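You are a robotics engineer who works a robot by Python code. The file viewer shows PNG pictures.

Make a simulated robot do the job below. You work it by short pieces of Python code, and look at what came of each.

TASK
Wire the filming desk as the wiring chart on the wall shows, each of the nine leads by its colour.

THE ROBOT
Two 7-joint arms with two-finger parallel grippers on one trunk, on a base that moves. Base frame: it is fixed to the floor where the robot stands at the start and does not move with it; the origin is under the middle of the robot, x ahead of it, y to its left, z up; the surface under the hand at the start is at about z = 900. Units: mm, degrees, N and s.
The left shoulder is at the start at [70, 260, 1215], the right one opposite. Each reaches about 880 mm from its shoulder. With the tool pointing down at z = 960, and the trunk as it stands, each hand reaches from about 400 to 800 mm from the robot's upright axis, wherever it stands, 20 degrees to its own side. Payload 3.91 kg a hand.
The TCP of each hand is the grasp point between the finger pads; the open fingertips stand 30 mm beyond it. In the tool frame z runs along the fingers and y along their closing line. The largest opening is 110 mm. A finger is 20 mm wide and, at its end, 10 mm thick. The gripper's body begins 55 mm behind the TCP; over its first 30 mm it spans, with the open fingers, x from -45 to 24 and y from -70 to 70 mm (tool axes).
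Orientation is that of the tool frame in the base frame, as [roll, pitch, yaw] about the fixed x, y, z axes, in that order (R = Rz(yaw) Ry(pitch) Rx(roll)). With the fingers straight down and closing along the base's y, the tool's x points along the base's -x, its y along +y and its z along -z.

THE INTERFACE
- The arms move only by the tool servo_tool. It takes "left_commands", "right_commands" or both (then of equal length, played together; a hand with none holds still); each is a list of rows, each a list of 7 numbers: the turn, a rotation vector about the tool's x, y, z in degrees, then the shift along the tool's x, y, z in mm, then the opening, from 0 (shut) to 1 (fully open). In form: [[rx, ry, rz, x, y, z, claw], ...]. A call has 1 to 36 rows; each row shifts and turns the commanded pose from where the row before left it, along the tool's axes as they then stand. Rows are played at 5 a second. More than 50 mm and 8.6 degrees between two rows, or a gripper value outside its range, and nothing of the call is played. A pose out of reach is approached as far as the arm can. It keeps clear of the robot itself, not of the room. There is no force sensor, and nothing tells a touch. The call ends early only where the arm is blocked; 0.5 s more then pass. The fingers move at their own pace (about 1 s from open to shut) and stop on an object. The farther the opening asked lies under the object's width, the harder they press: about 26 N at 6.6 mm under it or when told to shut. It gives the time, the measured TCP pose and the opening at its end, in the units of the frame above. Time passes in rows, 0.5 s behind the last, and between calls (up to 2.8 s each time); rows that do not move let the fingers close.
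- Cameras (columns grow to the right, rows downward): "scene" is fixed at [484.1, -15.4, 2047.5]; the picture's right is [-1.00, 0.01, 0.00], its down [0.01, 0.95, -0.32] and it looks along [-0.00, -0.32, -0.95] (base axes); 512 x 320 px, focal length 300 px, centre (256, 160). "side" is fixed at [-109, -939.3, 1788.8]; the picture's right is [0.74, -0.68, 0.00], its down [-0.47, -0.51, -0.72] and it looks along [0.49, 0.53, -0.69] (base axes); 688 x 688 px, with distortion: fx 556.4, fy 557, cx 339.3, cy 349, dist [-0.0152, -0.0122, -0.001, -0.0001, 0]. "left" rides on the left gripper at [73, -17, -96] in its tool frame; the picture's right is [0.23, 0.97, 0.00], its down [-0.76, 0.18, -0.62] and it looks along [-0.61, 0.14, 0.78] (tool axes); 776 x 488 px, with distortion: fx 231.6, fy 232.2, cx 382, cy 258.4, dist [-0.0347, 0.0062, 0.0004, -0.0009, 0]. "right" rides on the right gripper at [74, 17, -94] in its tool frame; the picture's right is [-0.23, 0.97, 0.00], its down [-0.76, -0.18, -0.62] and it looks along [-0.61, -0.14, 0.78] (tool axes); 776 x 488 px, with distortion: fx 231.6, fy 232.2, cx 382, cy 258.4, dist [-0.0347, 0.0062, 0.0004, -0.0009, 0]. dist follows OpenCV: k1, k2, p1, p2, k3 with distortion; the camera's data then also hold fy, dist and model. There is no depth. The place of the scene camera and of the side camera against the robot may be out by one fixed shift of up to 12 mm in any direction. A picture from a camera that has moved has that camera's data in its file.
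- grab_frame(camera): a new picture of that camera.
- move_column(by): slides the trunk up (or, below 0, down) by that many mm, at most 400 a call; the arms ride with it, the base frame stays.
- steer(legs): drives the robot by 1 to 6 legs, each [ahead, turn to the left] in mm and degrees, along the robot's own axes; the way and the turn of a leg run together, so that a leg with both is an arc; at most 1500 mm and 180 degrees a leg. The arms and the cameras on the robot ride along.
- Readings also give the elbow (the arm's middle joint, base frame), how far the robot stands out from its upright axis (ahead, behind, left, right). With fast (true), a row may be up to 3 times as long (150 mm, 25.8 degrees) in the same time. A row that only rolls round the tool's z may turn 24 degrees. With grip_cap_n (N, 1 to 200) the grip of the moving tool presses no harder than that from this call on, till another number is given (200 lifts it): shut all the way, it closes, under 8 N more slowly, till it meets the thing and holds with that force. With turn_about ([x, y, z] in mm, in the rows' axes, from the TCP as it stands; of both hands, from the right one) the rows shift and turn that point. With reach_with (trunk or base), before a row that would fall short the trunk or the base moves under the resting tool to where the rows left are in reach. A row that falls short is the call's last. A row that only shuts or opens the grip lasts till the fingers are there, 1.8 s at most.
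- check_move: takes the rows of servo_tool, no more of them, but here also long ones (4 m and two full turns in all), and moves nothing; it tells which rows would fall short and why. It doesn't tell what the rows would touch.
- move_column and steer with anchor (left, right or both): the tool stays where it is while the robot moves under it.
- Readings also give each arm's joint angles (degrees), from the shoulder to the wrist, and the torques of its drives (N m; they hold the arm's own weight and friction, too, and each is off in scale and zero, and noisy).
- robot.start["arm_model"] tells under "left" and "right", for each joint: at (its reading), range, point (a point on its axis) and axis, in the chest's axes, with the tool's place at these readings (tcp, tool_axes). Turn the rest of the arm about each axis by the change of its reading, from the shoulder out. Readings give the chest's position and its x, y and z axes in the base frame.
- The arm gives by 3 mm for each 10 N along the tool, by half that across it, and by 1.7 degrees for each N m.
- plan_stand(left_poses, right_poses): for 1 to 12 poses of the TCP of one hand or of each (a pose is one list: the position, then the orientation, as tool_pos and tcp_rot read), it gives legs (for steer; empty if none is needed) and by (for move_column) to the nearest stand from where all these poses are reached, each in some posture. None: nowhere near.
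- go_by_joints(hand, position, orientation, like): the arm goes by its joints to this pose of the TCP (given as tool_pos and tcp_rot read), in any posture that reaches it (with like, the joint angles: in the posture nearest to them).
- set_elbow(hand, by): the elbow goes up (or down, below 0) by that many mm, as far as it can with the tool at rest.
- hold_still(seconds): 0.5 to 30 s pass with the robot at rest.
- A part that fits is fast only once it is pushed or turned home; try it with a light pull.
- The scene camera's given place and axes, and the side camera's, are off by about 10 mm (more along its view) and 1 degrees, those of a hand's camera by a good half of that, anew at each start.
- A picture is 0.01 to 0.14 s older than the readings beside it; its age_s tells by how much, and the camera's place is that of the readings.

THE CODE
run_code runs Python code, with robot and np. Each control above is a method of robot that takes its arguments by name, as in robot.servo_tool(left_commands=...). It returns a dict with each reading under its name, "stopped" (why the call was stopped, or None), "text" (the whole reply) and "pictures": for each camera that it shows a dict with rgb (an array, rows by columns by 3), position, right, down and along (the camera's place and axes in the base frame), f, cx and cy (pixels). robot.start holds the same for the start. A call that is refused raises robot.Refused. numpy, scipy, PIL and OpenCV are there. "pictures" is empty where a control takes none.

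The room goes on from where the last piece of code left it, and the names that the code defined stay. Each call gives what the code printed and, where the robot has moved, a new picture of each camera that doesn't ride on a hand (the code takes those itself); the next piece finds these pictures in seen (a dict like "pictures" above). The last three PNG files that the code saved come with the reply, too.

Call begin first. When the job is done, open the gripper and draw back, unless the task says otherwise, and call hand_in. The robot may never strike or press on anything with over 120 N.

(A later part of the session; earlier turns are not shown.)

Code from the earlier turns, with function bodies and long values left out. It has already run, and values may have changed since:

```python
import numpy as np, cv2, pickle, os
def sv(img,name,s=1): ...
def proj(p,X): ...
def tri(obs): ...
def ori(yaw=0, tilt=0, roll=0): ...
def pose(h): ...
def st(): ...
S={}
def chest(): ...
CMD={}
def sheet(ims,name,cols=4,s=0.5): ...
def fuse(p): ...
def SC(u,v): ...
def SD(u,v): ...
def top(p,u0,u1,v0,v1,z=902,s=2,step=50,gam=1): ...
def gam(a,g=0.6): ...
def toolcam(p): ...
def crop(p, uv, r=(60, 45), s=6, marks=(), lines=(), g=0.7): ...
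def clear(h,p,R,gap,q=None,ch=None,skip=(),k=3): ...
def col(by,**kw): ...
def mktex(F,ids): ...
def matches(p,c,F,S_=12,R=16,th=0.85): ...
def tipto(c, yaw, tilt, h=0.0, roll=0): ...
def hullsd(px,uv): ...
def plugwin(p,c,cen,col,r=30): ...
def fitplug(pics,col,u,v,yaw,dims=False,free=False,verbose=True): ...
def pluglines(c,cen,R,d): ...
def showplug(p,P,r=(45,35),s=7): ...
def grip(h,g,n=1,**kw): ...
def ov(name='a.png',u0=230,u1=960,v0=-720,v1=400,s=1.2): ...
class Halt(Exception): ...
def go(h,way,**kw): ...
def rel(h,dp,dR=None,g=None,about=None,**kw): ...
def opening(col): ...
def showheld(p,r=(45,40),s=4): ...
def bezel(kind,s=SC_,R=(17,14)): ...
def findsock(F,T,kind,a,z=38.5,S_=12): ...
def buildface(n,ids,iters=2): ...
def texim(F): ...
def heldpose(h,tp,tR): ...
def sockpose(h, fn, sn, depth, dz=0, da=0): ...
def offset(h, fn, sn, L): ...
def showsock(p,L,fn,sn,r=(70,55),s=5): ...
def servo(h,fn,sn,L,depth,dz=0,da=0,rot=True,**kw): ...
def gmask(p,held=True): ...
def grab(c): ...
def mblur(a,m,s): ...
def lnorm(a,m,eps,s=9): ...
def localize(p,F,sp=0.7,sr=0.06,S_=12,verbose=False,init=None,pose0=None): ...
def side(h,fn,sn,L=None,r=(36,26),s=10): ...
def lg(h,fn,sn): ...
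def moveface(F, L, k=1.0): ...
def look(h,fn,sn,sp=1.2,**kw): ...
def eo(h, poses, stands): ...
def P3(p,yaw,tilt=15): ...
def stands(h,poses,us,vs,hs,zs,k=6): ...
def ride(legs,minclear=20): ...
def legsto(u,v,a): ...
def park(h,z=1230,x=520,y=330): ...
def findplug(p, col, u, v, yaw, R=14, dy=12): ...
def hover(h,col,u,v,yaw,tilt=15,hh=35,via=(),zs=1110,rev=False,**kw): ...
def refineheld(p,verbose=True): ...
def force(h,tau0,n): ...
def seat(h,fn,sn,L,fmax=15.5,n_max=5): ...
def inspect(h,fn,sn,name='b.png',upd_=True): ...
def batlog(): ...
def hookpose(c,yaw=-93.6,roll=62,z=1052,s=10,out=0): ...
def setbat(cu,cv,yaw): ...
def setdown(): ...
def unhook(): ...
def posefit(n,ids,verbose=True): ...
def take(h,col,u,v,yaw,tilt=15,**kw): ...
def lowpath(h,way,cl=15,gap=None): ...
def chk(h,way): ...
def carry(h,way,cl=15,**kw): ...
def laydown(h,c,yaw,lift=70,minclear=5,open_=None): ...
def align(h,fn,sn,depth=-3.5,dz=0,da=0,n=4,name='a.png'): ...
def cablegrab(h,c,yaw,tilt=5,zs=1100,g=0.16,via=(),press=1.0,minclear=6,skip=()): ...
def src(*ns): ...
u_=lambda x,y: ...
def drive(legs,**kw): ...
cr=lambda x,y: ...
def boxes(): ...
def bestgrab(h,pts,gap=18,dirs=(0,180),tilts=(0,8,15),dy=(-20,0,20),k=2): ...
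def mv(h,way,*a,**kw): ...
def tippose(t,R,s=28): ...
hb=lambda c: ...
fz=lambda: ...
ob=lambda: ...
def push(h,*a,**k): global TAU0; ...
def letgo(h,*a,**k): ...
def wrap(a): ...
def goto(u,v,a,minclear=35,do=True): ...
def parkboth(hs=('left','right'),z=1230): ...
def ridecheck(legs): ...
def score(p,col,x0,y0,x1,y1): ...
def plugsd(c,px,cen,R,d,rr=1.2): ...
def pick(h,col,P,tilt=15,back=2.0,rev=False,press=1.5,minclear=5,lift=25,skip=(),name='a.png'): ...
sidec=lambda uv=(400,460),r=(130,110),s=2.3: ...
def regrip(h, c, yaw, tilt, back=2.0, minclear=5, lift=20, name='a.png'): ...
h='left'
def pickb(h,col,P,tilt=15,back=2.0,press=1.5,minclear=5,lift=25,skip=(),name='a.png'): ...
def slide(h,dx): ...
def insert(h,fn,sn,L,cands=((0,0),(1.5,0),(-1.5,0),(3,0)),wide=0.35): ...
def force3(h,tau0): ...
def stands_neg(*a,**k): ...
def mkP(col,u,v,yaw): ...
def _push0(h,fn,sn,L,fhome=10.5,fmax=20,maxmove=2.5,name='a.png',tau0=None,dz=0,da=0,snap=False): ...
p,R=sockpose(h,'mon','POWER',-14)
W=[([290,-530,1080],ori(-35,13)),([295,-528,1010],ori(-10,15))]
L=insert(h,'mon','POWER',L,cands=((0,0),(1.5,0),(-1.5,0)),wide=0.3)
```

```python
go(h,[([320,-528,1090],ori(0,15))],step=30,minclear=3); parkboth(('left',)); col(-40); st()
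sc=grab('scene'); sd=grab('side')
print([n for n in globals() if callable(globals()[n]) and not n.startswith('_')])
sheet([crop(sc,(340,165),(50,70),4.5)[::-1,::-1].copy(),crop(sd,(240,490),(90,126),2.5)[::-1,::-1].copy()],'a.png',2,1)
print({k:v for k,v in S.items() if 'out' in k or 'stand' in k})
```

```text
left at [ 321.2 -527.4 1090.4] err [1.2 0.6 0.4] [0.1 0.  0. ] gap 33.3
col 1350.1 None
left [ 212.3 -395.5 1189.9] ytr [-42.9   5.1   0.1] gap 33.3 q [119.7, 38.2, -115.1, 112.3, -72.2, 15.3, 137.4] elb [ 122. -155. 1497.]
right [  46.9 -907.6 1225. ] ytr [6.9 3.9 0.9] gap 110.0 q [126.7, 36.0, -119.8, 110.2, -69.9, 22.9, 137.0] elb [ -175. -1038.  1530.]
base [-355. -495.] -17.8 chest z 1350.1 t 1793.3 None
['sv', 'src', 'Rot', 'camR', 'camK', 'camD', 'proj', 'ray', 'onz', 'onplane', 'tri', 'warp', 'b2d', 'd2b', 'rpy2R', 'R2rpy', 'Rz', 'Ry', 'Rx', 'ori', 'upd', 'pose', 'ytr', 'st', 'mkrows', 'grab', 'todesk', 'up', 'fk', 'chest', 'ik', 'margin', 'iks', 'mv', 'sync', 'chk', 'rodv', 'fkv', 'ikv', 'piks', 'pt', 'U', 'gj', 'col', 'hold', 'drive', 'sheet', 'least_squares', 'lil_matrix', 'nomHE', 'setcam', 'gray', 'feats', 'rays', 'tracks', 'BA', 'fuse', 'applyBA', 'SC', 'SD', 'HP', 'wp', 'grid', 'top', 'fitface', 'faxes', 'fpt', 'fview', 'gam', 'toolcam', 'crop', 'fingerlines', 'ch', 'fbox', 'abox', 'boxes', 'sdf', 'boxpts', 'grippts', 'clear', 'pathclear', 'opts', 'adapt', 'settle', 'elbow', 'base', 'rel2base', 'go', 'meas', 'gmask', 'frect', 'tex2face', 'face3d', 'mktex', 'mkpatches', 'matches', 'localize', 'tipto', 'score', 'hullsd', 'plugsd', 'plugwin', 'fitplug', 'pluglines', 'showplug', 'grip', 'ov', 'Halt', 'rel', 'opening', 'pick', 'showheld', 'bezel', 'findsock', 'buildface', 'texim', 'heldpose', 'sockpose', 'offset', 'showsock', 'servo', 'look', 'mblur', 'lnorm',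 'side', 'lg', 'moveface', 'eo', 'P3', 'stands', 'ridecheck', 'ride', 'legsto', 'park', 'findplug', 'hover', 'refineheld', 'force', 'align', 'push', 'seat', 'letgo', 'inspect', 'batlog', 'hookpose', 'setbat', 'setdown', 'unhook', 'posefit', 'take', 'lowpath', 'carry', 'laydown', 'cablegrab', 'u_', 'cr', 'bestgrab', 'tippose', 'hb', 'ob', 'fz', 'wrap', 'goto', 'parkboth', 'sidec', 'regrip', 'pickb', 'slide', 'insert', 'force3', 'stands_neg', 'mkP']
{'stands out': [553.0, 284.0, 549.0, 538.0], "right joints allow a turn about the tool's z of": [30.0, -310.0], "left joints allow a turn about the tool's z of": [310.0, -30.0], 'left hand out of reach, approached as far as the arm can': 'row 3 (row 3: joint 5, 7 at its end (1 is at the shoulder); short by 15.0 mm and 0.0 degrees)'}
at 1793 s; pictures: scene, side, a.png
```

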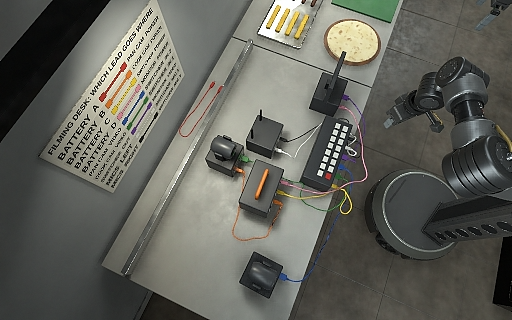

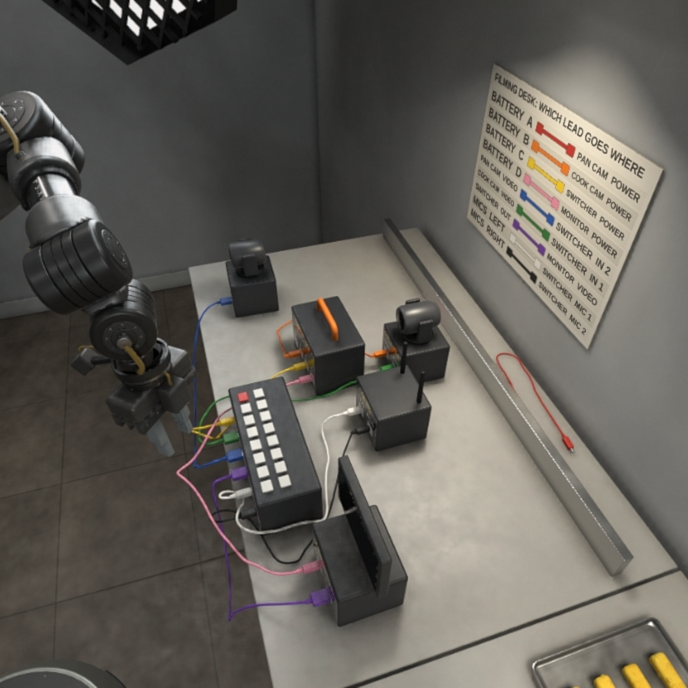

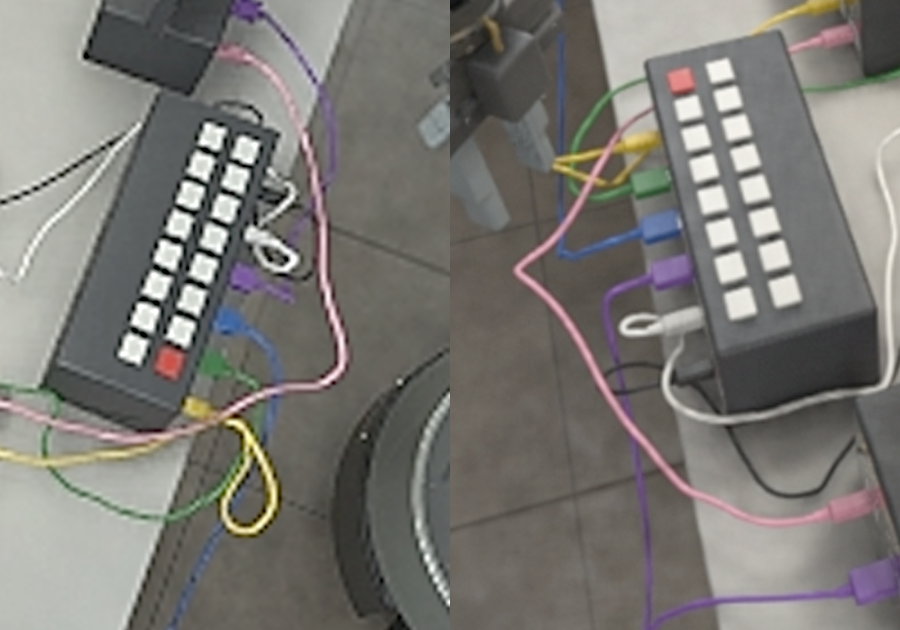

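```python
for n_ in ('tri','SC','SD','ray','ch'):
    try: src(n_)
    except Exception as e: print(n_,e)
try: print(tri([(SC(),(366,176)),(SD(),(178,473))]))
except Exception as e:
    print('E',e)
    try: print(tri([(sc,(366,176)),(sd,(178,473))]))
    except Exception as e: print('E2',e)
for t in (10,15,20,25): print(t,clear(h,*tipto((912,-168),0,t,0),18,k=4))
pr=tipto((912,-168),0,18,0)[0]
stands('left',[P3(pr,0,18),P3([885,-100,1320],-10,18)],[40,80,110],[-400,-330],[-25,-15,-5],[1300,1380])
```

```text
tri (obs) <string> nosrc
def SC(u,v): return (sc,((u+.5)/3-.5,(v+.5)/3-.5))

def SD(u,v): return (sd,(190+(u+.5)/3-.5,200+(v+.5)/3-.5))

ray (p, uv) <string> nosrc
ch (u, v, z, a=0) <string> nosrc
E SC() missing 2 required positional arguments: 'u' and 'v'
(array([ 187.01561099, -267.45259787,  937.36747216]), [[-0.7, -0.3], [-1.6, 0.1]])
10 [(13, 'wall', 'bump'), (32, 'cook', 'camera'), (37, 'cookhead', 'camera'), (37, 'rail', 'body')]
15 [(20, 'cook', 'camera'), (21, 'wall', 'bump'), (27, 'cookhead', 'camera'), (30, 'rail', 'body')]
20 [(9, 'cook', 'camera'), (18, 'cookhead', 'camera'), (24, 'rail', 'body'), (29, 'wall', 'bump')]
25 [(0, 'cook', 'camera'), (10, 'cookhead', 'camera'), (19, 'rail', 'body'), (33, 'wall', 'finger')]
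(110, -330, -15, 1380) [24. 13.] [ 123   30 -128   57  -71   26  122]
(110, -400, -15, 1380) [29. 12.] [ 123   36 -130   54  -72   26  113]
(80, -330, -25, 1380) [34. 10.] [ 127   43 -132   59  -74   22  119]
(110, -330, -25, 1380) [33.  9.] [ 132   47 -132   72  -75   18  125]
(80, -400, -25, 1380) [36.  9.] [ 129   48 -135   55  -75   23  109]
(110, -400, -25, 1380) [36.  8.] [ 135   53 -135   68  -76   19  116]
at 1793 s; pictures: none, as the robot has not moved
```

```python
goto(-120,-295,-14); print(ridecheck([[230,0]])); drive([[230,0]]); col(30); st()
go(h,[([720,-140,1230],ori(-15,12),0.2),([870,-200,1130],ori(-5,15))],step=30); st()
a=grab(h); sv(top(a,820,970,-480,-80,s=3),'b.png',1)
```

```text
(114, 'screen', 'finger', 'right') [[0.0, -51.0], [-309.0, 0.0], [0.0, 54.0], [360.0, 0.0]]
base [-122. -296.] -13.6 None
((56, 'screen', 'finger', 'right'), array([ 102., -350.,  -14.]))
base [ 106. -350.] -13.9 None
col 1381.3 None
left [ 661.5 -205.8 1219.3] ytr [-38.7   5.    0. ] gap 33.3 q [119.8, 38.2, -115.0, 112.3, -72.3, 15.4, 137.4] elb [ 556.   25. 1525.]
right [ 533.8 -730.8 1255.8] ytr [10.9  3.9  1.1] gap 110.0 q [126.8, 36.0, -119.7, 110.3, -70.0, 22.9, 137.1] elb [ 325. -876. 1562.]
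base [ 106. -350.] -13.9 chest z 1381.3 t 1810.4 None
left at [ 869.4 -204.1 1130.3] err [-0.6 -4.1  0.3] [ 0.  0. -0.] gap 22.2
left [ 869.4 -204.1 1130.3] ytr [-5. 15.  0.] gap 22.2 q [102.0, 24.4, -120.8, 61.1, -61.6, 10.8, 138.7] elb [ 606.  -69. 1438.]
right [ 533.7 -730.4 1255.4] ytr [10.9  3.9  1.1] gap 110.0 q [126.8, 36.0, -119.7, 110.3, -70.0, 22.9, 137.1] elb [ 321. -878. 1559.]
base [ 106. -350.] -13.9 chest z 1380.7 t 1813.0 None
at 1813 s; pictures: scene, side, b.png
```

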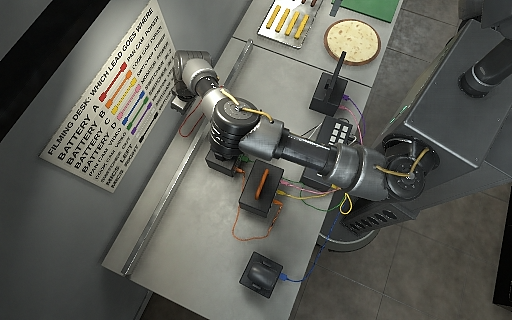

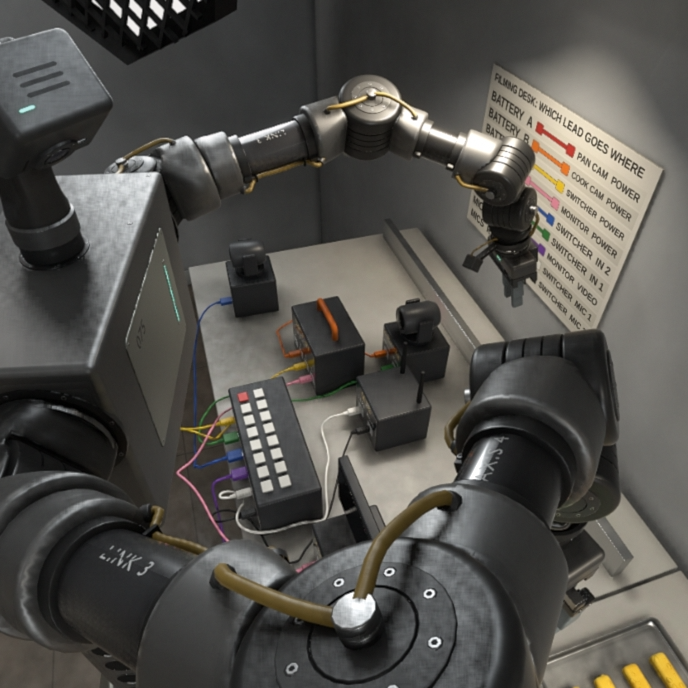

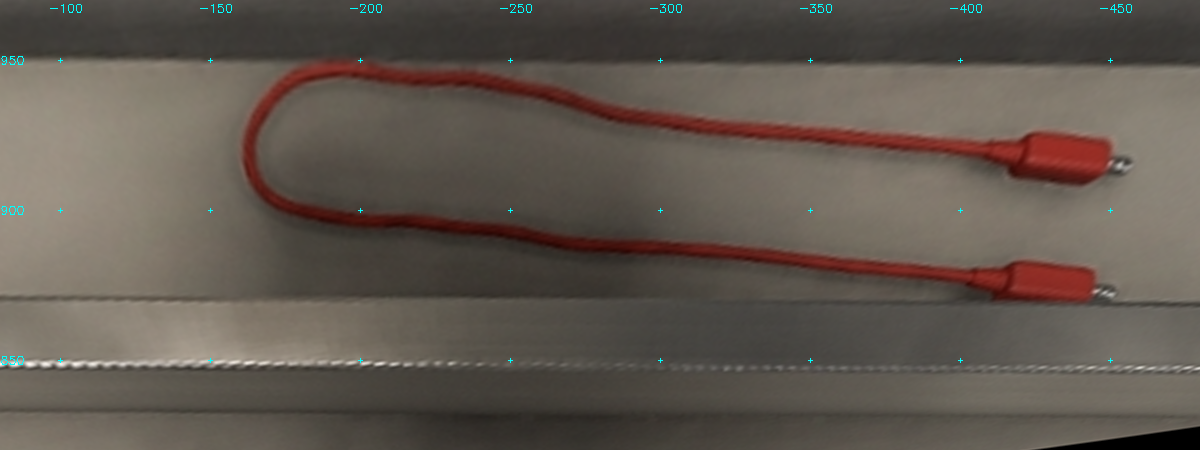

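```python
print(clear(h,*tipto((916,-165),0,17,0),20,k=4)); print(chk(h,[(tipto((916,-165),0,17,0)[0],ori(0,17))]))
p,R=tipto((916,-165),0,17,45)
go(h,[([p[0]-8,p[1],1080],R,0.18),(p,R)],step=18,minclear=10); a=grab(h); st()
sv(top(a,870,970,-230,-110,s=6,step=10),'b.png',1); sv(gam(a['rgb'][::-1,::-1].copy(),0.6),'a.png',1.3)
```

```text
[(19, 'cook', 'camera'), (20, 'wall', 'bump'), (27, 'cookhead', 'camera'), (30, 'rail', 'body')]
every row is in reach
left at [ 909.  -164.6  977.1] err [0.6 0.4 0.5] [-0.1  0.  -0.2] gap 19.9
left [ 909.  -164.6  977.1] ytr [-0.2 17.  -0.1] gap 19.9 q [81.2, 15.8, -124.4, 28.1, -48.1, 16.6, 130.6] elb [ 607. -125. 1307.]
right [ 534.4 -730.6 1256.6] ytr [10.9  3.9  1.1] gap 110.0 q [126.8, 36.0, -119.7, 110.3, -70.0, 22.9, 137.1] elb [ 321. -878. 1559.]
base [ 106. -350.] -13.9 chest z 1379.9 t 1815.6 None
at 1816 s; pictures: scene, side, b.png, a.png
```

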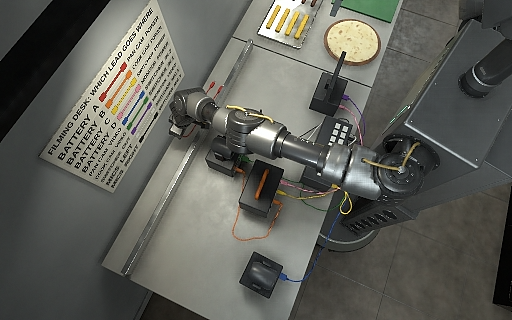

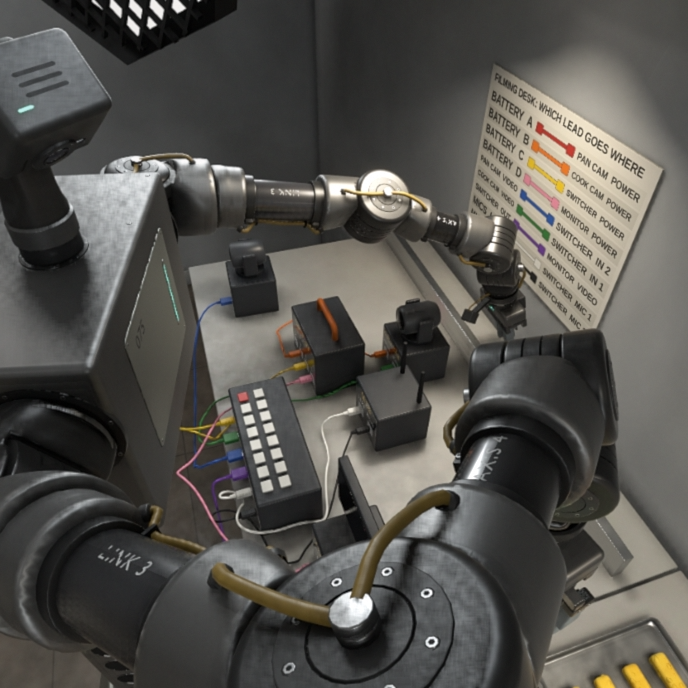

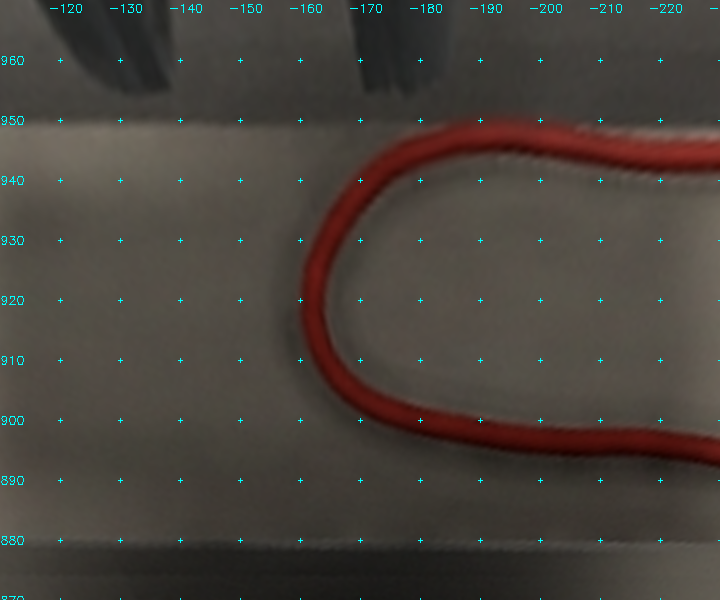

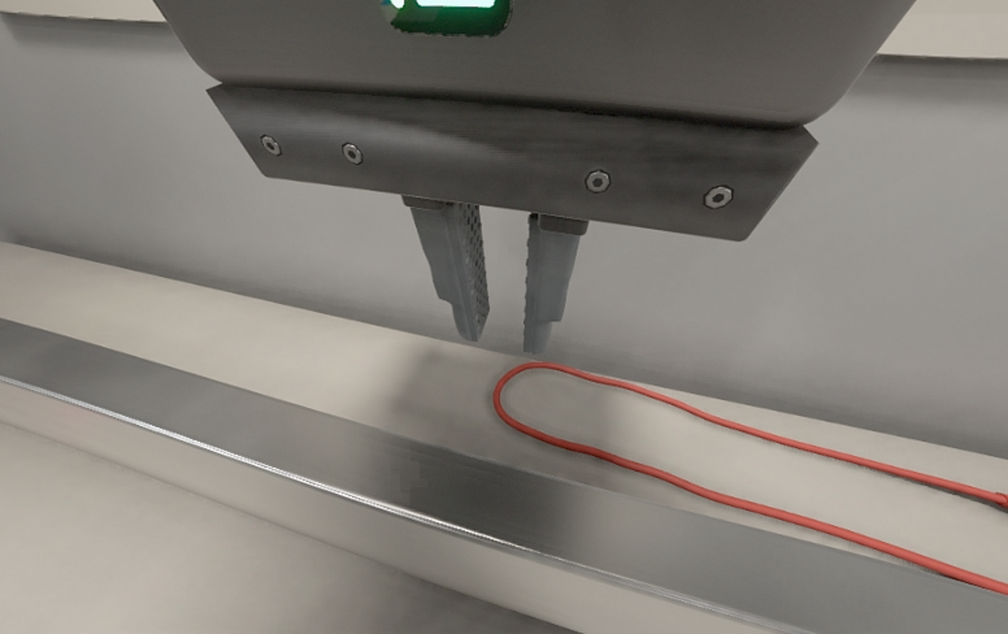

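```python
col(-45,anchor='left'); a=grab(h); e=CMD[h][0]-fuse(a)[0]; print(e)
p,R=tipto((917.5,-163.5),0,17,0)
go(h,[(p+[0,0,15],R)],step=10,al=0,minclear=8); a=grab(h); e=CMD[h][0]-fuse(a)[0]; print(e)
go(h,(p+[e[0]*.5,e[1]*.5,-1.5+0.4*e[2]],R),step=7,al=0,minclear=8); b=grab(h)
gap=grip(h,0); c=grab(h); print('gap',gap)
rel(h,[-6,0,20],step=8); d=grab(h); print(S['left_finger_gap'])
sheet([crop(x,proj(toolcam(x),[0,0,28]),(60,50),3) for x in (a,b,c,d)],'a.png',4,1)
```

```text
col 1338.9 None
[ 0.15233256  0.10502371 -0.27368831]
left at [ 909.7 -164.6  946.6] err [ 0.1 -1.1 -0. ] [-0.1 -0.   0.3] gap 19.9
[ 0.09609458  1.7792728  -0.3898378 ]
left at [ 910.1 -163.4  932.8] err [ 0.3 -0.8  2.8] [-0.2 -0.1  0.2] gap 19.9
gap 3.2
3.2
at 1823 s; pictures: scene, side, a.png
```

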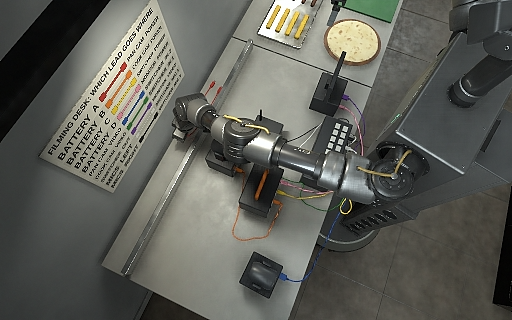

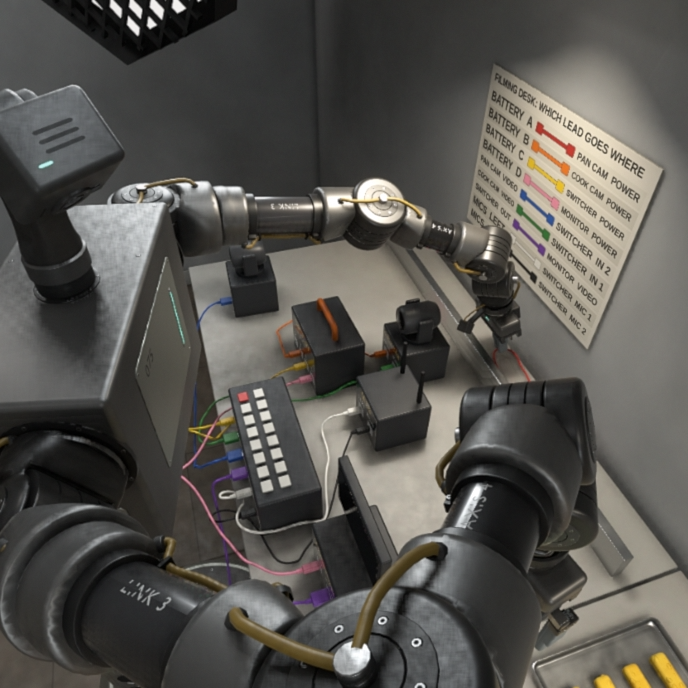

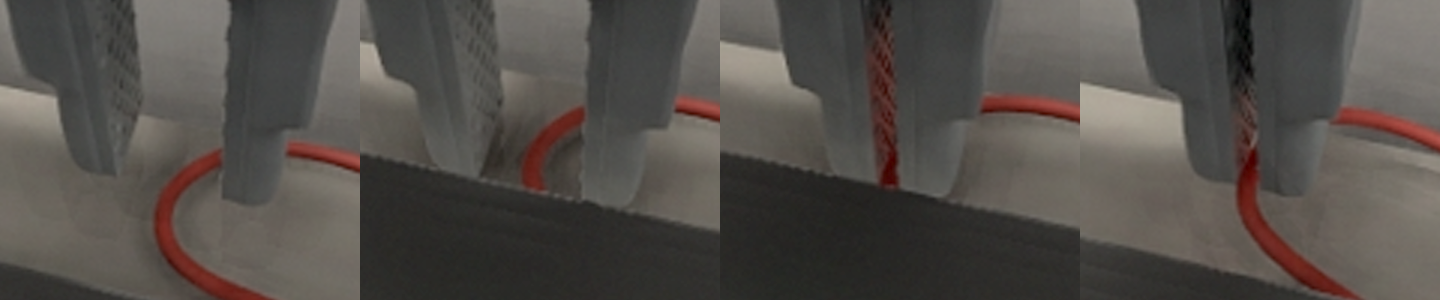

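```python
ims=[]; R=ori(-3,15)
def sview(uv=(195,110),r=(50,60),s=4): return crop(grab('scene'),uv,r,s)[::-1,::-1].copy()
go(h,[([902,-166,1030],ori(0,17)),([895,-170,1100],R)],step=18,al=0); ims.append(sview()); print(S['left_finger_gap'])
col(70,anchor='left')
go(h,[([890,-160,1190],R)],step=15,al=0); ims.append(sview()); print(S['left_finger_gap'])
go(h,[([888,-130,1250],R)],step=15,al=0); ims.append(sview()); st()
sheet(ims,'a.png',3,1); sv(gam(grab(h)['rgb'][::-1,::-1].copy(),0.6),'b.png',1.3)
```

```text
left at [ 895.5 -169.8 1099.7] err [ 0.5  0.2 -0.3] [-0.  -0.1  0.4] gap 3.2
3.2
col 1399.0 None
left at [ 890.3 -157.7 1190.8] err [0.3 2.3 0.8] [-0.1  0.3 -0.1] gap 3.2
3.2
left at [ 888.5 -130.1 1250.4] err [ 0.5 -0.1  0.4] [-0.1  0.3 -0.1] gap 3.2
left [ 888.5 -130.1 1250.4] ytr [-3.1 14.7 -0.1] gap 3.2 q [109.4, 27.4, -119.2, 50.1, -72.5, 18.0, 124.8] elb [ 593.  -49. 1506.]
right [ 534.6 -730.3 1280.7] ytr [10.9  3.9  1.1] gap 110.0 q [126.9, 36.0, -119.0, 110.0, -70.8, 23.4, 136.8] elb [ 321. -875. 1582.]
base [ 106. -350.] -13.9 chest z 1400.9 t 1831.6 None
at 1832 s; pictures: scene, side, a.png, b.png
```

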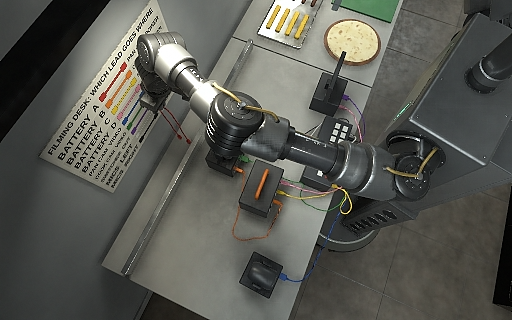

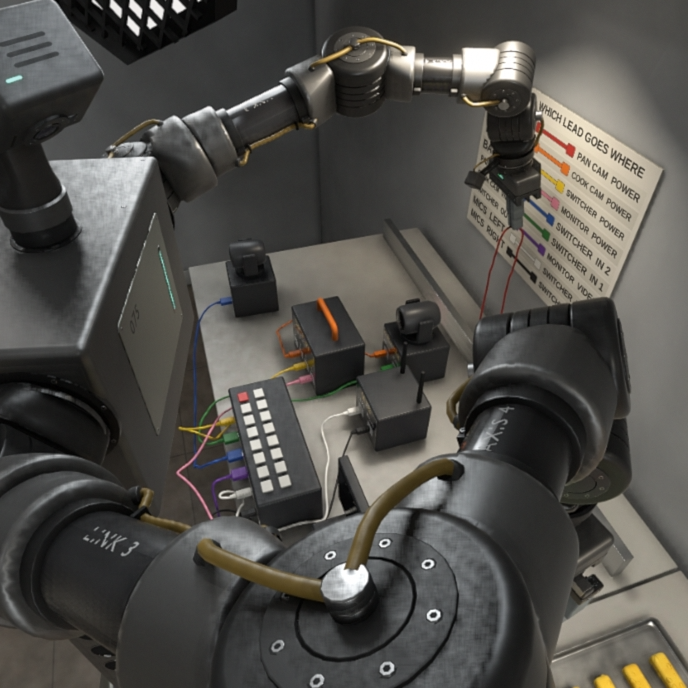

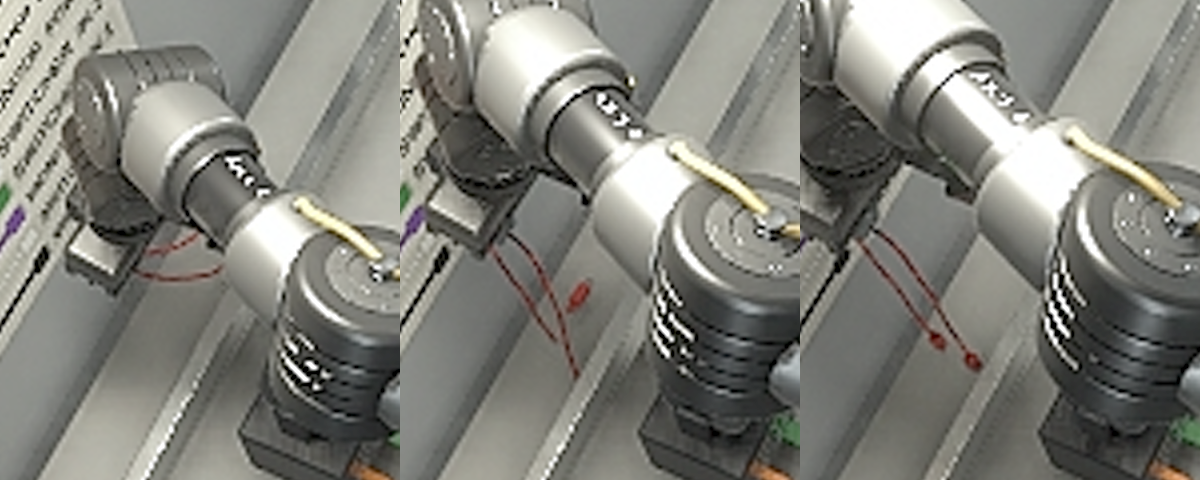

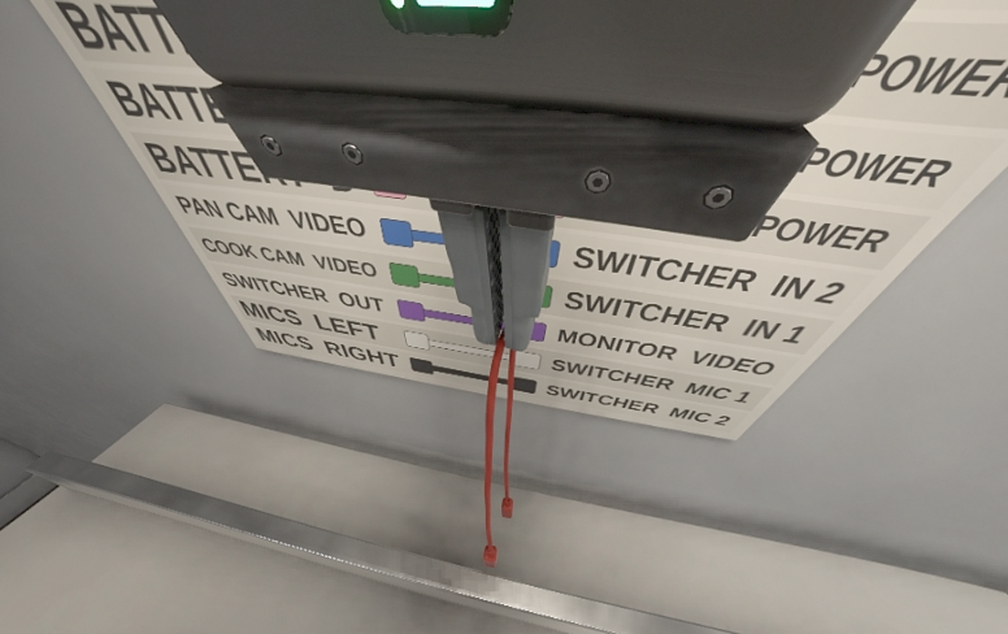

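```python
def armclear(h): return clear(h,*pose(h),S[h+'_finger_gap'],q=S[h+'_joint angles'],ch=chest(),k=3)
go(h,[([885,-90,1305],R)],step=15,al=0); print(armclear(h))
go(h,[([865,-20,1308],ori(5,14))],step=15,al=0); print(armclear(h)); im1=sview((190,150),(60,60),4)
go(h,[([770,0,1305],ori(20,10))],step=12,al=0); print(armclear(h)); st(); im2=sview((190,170),(60,60),4)
sheet([im1,im2],'a.png',2,1); sv(gam(grab(h)['rgb'][::-1,::-1].copy(),0.6),'b.png',1.3)
```

```text
left at [ 884.6  -89.6 1306.5] err [-0.4  0.4  1.5] [-0.2  0.3 -0.3] gap 3.2
[(39, 'wall', 'bump'), (64, 'strip', 'j5'), (174, 'lampB', 'j5')]
left at [ 867.8  -18.7 1310.4] err [2.8 1.3 2.4] [-0.2  0.2 -0.3] gap 3.2
[(53, 'wall', 'bump'), (59, 'strip', 'j5'), (181, 'lampB', 'j5')]
left at [ 772.2    1.6 1306.4] err [2.2 1.6 1.4] [ 0.2  0.2 -0.3] gap 2.9
[(67, 'strip', 'j5'), (100, 'lamp3', 'elbow'), (136, 'wall', 'bump')]
left [ 772.2    1.6 1306.4] ytr [19.7  9.9  0.2] gap 2.9 q [129.6, 47.3, -128.9, 80.9, -81.6, 17.7, 150.7] elb [ 511.   88. 1558.]
right [ 535.6 -728.8 1281.7] ytr [10.9  3.9  1.1] gap 110.0 q [127.1, 36.0, -119.0, 109.9, -70.9, 23.5, 136.8] elb [ 322. -876. 1585.]
base [ 106. -350.] -13.9 chest z 1400.4 t 1838.4 None
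at 1839 s; pictures: scene, side, a.png, b.png
```

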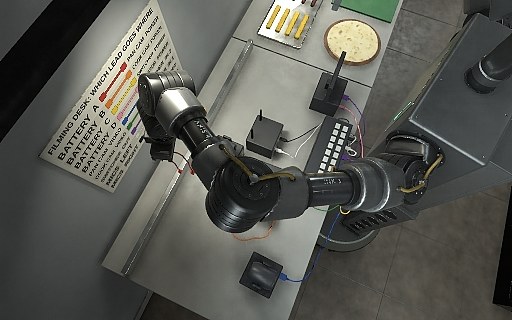

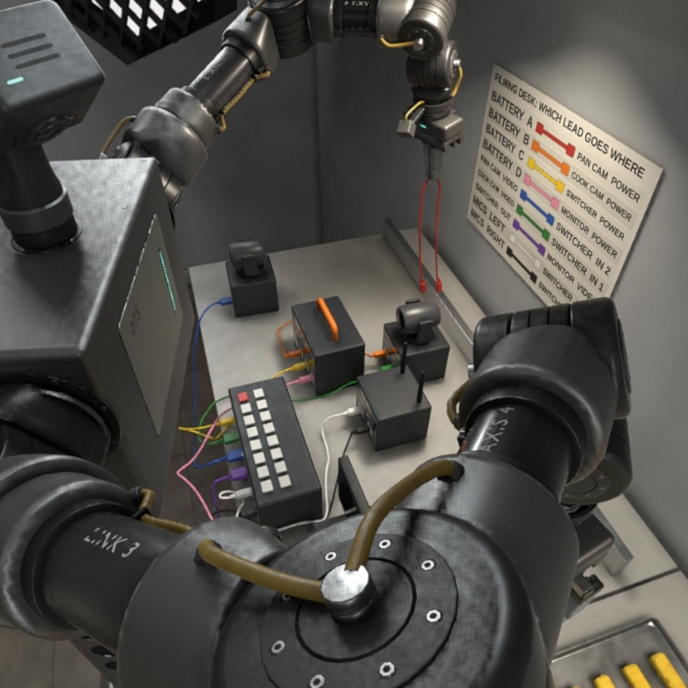

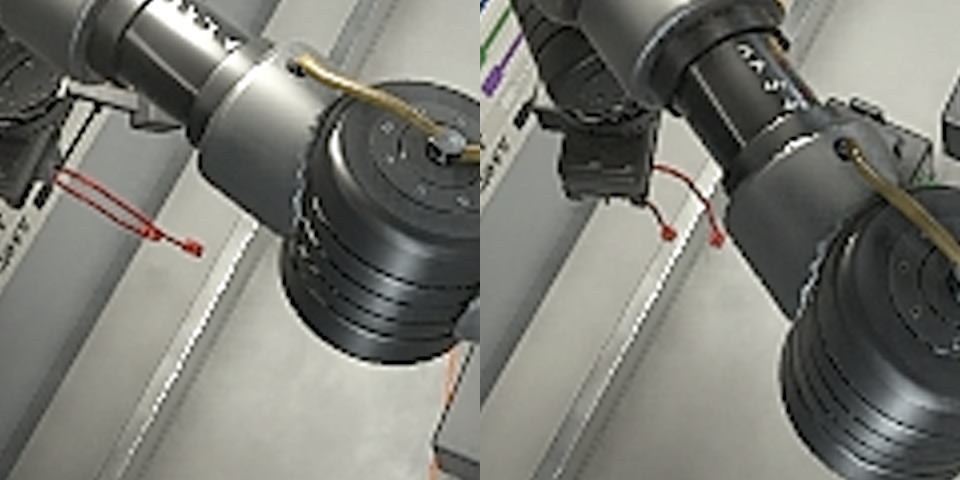

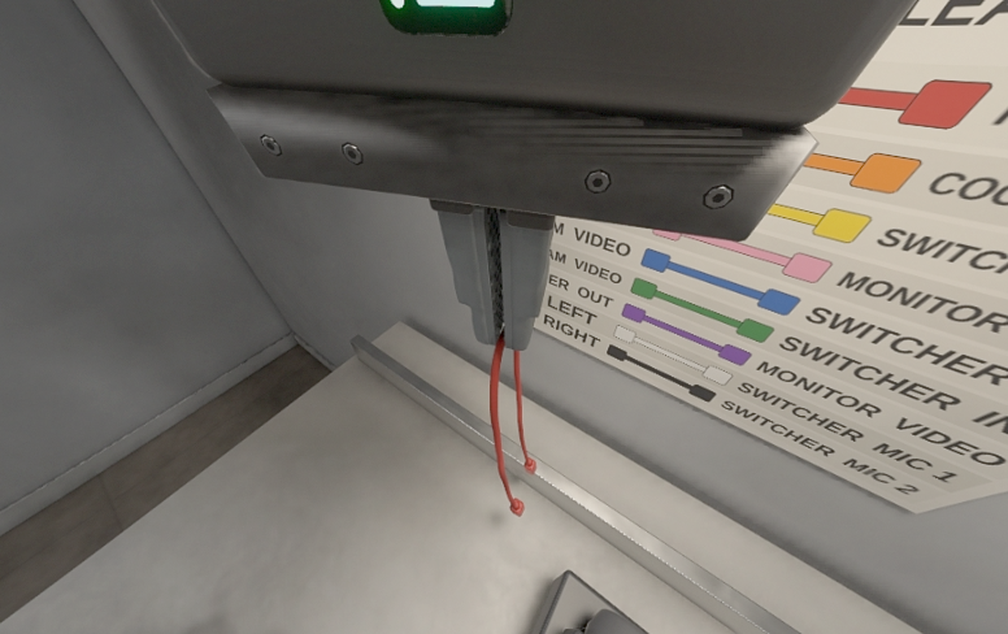

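```python
R=ori(25,10); ims=[]
go(h,[([725,5,1298],R)],step=10,al=0); sd=grab('side'); ims.append(crop(sd,(410,270),(70,80),3)[::-1,::-1].copy()); print(S['left_finger_gap'])
a=grab(h); ims.append(crop(a,(382,150),(80,90),2.66))
go(h,[([722,10,1245],R)],step=12,al=0); sd=grab('side'); ims.append(crop(sd,(410,270),(70,80),3)[::-1,::-1].copy()); print(S['left_finger_gap'])
a=grab(h); ims.append(crop(a,(382,150),(80,90),2.66))
sheet(ims,'a.png',4,1); sv(top(a,620,860,-100,140,s=3),'b.png',1); print(armclear(h))
```

```text
left at [ 726.9    6.  1299.6] err [1.9 1.  1.6] [ 0.   0.4 -0.3] gap 2.9
2.9
left at [ 723.1    9.  1248. ] err [ 1.1 -1.   3. ] [ 0.1 -0.  -0.3] gap 2.9
2.9
[(75, 'lamp3', 'elbow'), (135, 'strip', 'j5'), (155, 'cookhead', 'finger')]
at 1845 s; pictures: scene, side, a.png, b.png
```

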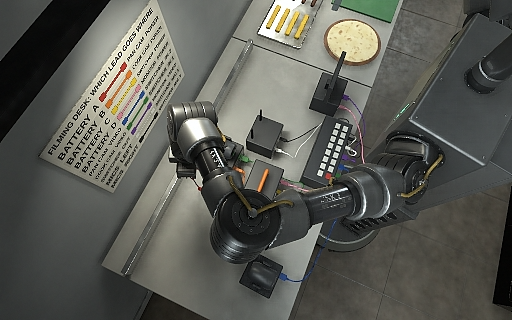

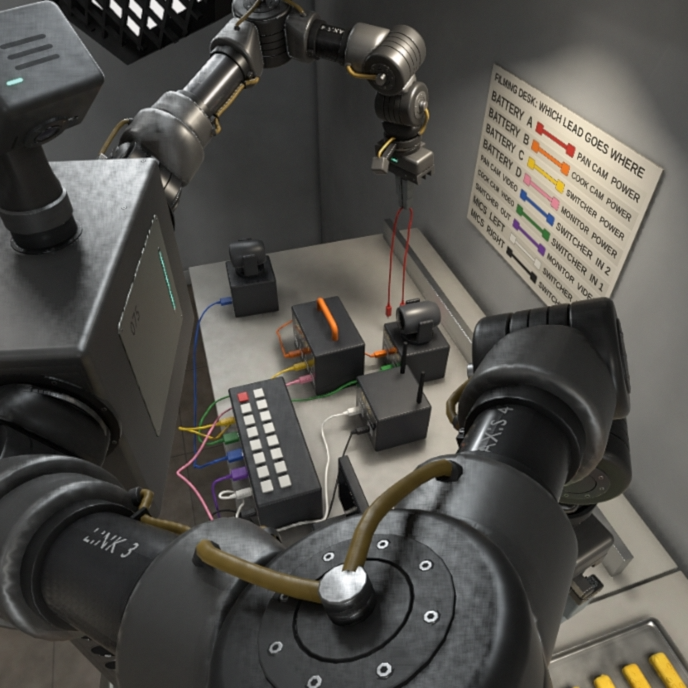

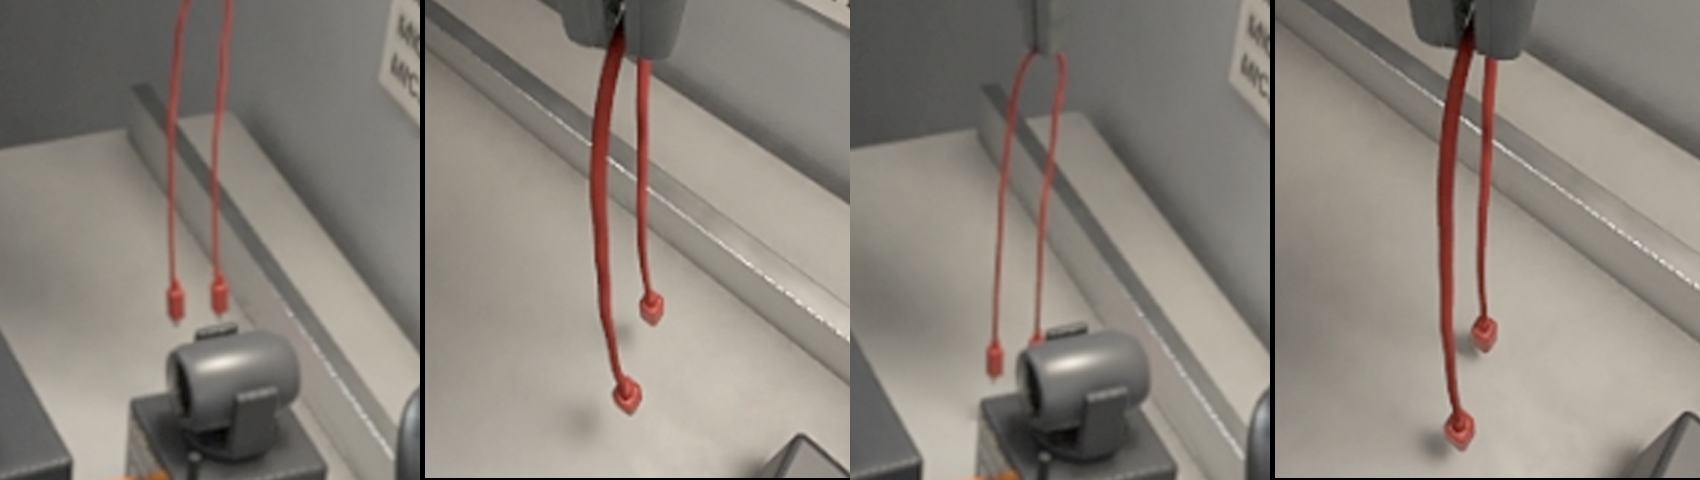

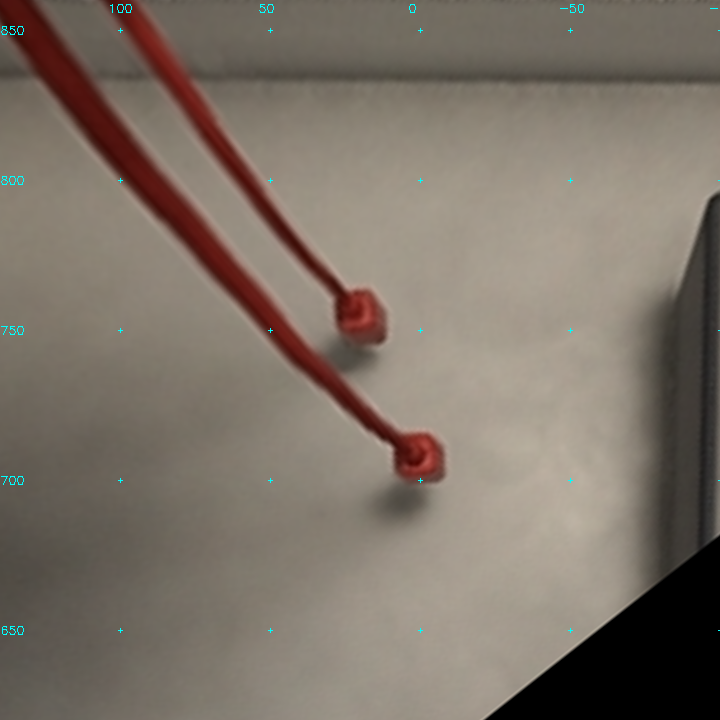

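```python
ims=[]; dv=np.array([-0.33,0.944]); o=np.array([722,10.])
def at(s,z): return np.r_[o+dv*s,z]
go(h,[(at(8,1232),R),(at(25,1215),R),(at(60,1200),R)],step=7,al=0); print(armclear(h)); a=grab(h); ims.append(top(a,600,820,-60,160,s=2))
col(-70,anchor='left')
for s,z in ((130,1175),(185,1148)):
    go(h,[(at(s,z),R)],step=10,al=0,quiet=True); c_=armclear(h); print(c_,S['left_finger_gap'],S['left_elbow']); a=grab(h); ims.append(top(a,600,820,-60,160,s=2))
    if c_[0][0]<40: break
sheet(ims,'a.png',3,1)
```

```text
left at [ 703.1   68.2 1201.2] err [0.9 1.6 1.2] [ 0.1  0.  -0.3] gap 2.9
[(62, 'lamp3', 'elbow'), (152, 'lamp2', 'elbow'), (170, 'cookhead', 'finger')]
col 1331.7 None
[(91, 'lamp3', 'elbow'), (131, 'lamp2', 'elbow'), (190, 'bat', 'finger')] 2.9 [464.0, 12.6, 1427.0]
NOT MOVED left hand would fall short: row 1 (row 1: joint 3, 5 at its end (1 is at the shoulder); short by 10.0 mm and 0.0 degrees; another posture of the arm reaches the last pose; with reach_with the robot looks for a place from which the rows are in reach)
Traceback (most recent call last):
  File "code322", line 6, in <module>
    go(h,[(at(s,z),R)],step=10,al=0,quiet=True); c_=armclear(h); print(c_,S['left_finger_gap'],S['left_elbow']); a=grab(h); ims.append(top(a,600,820,-60,160,s=2))
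    ~~^^^^^^^^^^^^^^^^^^^^^^^^^^^^^^^^^^^^^^^^^
  File "code49", line 5, in go
    if not _go(h,way,**kw): raise Halt('move not made or stopped')
                            ^^^^^^^^^^^^^^^^^^^^^^^^^^^^^^^^^^^^^^
Halt: move not made or stopped
at 1854 s; pictures: scene, side
```

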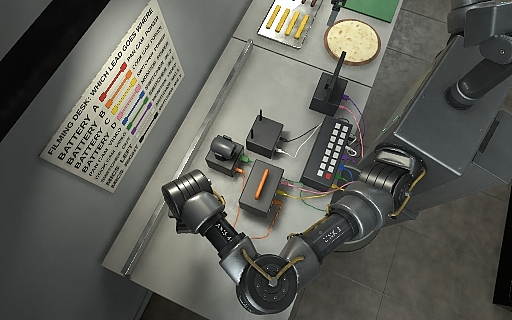

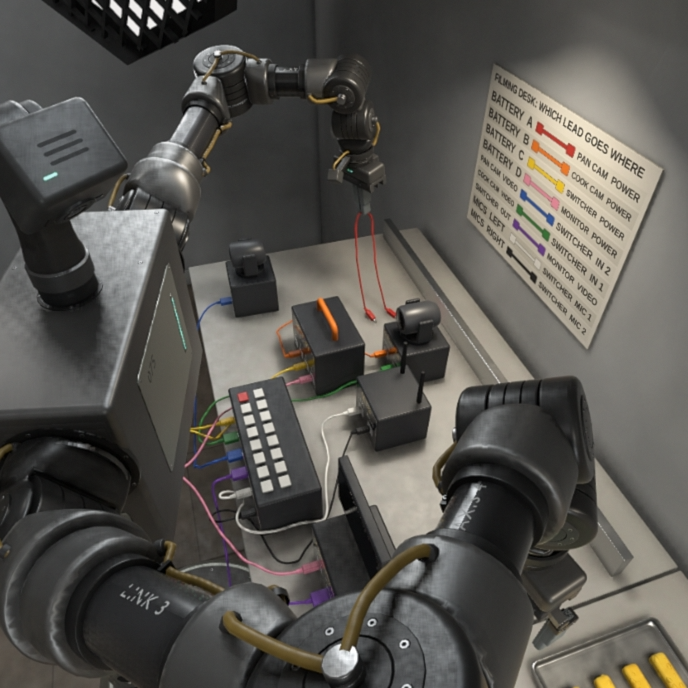

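```python
print(ridecheck([[0,16]])); drive([[0,16]],anchor='left'); print(armclear(h)); st(); ims=[]; R=ori(24,14)
for s,z in ((185,1148),(248,1090),(288,1015)):
    go(h,[(at(s,z),R)],step=12,al=0,quiet=True); c_=armclear(h); print(c_,S['left_finger_gap'],S['left_joint angles']); ims.append(sidec((360,270),(70,80),3))
    if c_[0][0]<40: break
sheet(ims,'a.png',3,1)
```

```text
((74, 'lamp3', 'j5', 'left'), array([ 106., -350.,    2.]))
base [ 108. -348.] 2.2 None
[(90, 'lamp3', 'elbow'), (157, 'lamp2', 'elbow'), (191, 'bat', 'finger')]
left [ 680.6  131.4 1175.5] ytr [25.1  9.8  0. ] gap 2.9 q [123.5, 43.6, -132.3, 83.3, -69.7, 17.0, 149.1] elb [ 408.  166. 1472.]
right [ 622.  -598.7 1211.1] ytr [27.   3.8  0.9] gap 110.0 q [126.6, 36.0, -118.5, 109.7, -71.5, 23.4, 136.4] elb [ 458. -795. 1511.]
base [ 108. -348.] 2.2 chest z 1330.3 t 1858.6 None
[(97, 'lamp3', 'elbow'), (130, 'lamp2', 'elbow'), (159, 'panhead', 'camera')] 2.9 [121.1, 53.0, -129.6, 86.2, -68.5, 8.1, 142.9]
[(99, 'panhead', 'camera'), (122, 'lamp3', 'elbow'), (133, 'lamp2', 'elbow')] 2.9 [112.8, 60.5, -125.2, 81.2, -66.1, 3.9, 132.3]
[(53, 'panhead', 'camera'), (95, 'pan', 'camera'), (148, 'lamp3', 'elbow')] 2.9 [100.1, 63.1, -121.8, 74.8, -57.5, 2.3, 125.4]
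at 1864 s; pictures: scene, side, a.png
```

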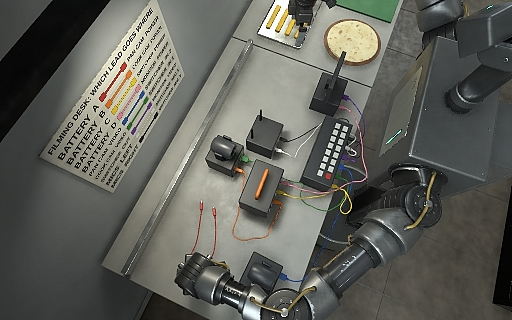

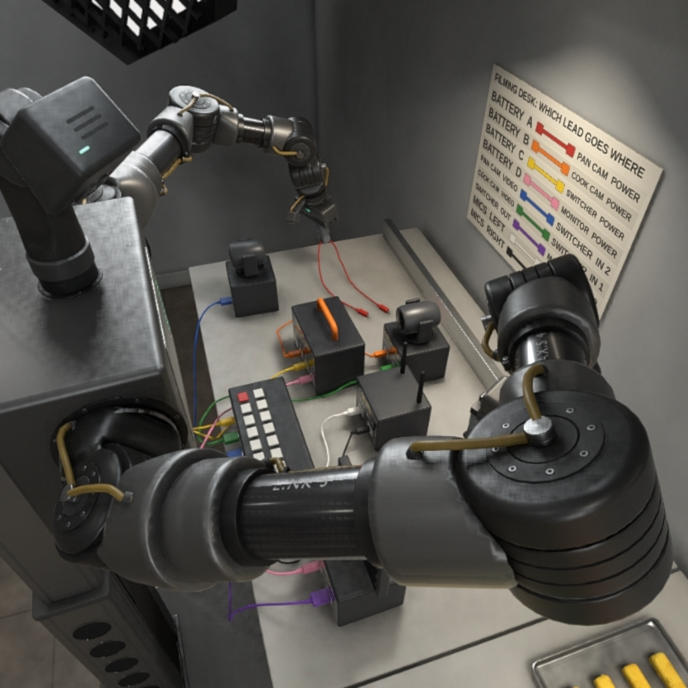

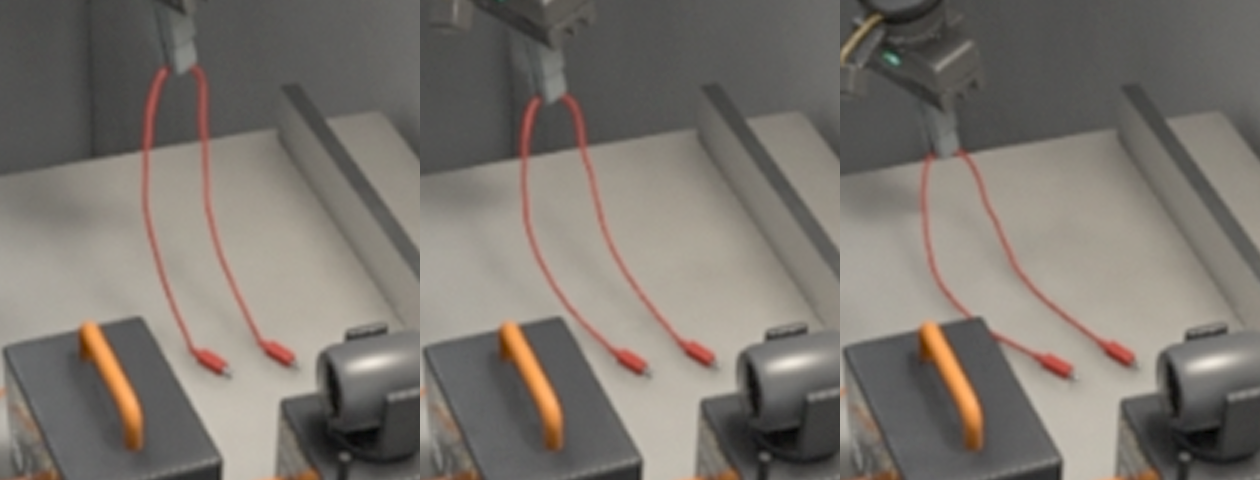

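```python
go(h,[(at(310,970)+[12,0,0],R),(at(322,940)+[15,0,0],R)],step=12,al=0); grip(h,0.22); rel(h,[0,0,70],step=20)
go(h,[([670,200,1100],ori(-30,15),opening('red')),([695,90,1090],ori(-62,15))],step=30); print(armclear(h))
a=grab(h); sv(top(a,560,820,-60,360,s=2.5),'b.png',1)
P=findplug(a,'red',680,25,-55,dy=18); P2=findplug(a,'red',737,28,-65,dy=18)
```

```text
left at [630.1 314.3 939.8] err [-0.7  0.4 -0.2] [-0.2  0.1  0.1] gap 3.1
left at [ 693.7   90.9 1089.3] err [-1.3  0.9 -0.7] [ 0.3 -0.1  0.3] gap 23.1
[(121, 'bat', 'finger'), (124, 'lamp3', 'elbow'), (150, 'bathandle', 'body')]
red plug [663.85  61.31 -45.95] rms 0.3 n 535
red plug [718.73  65.77 -61.23] rms 0.26 n 444
at 1872 s; pictures: scene, side, b.png
```

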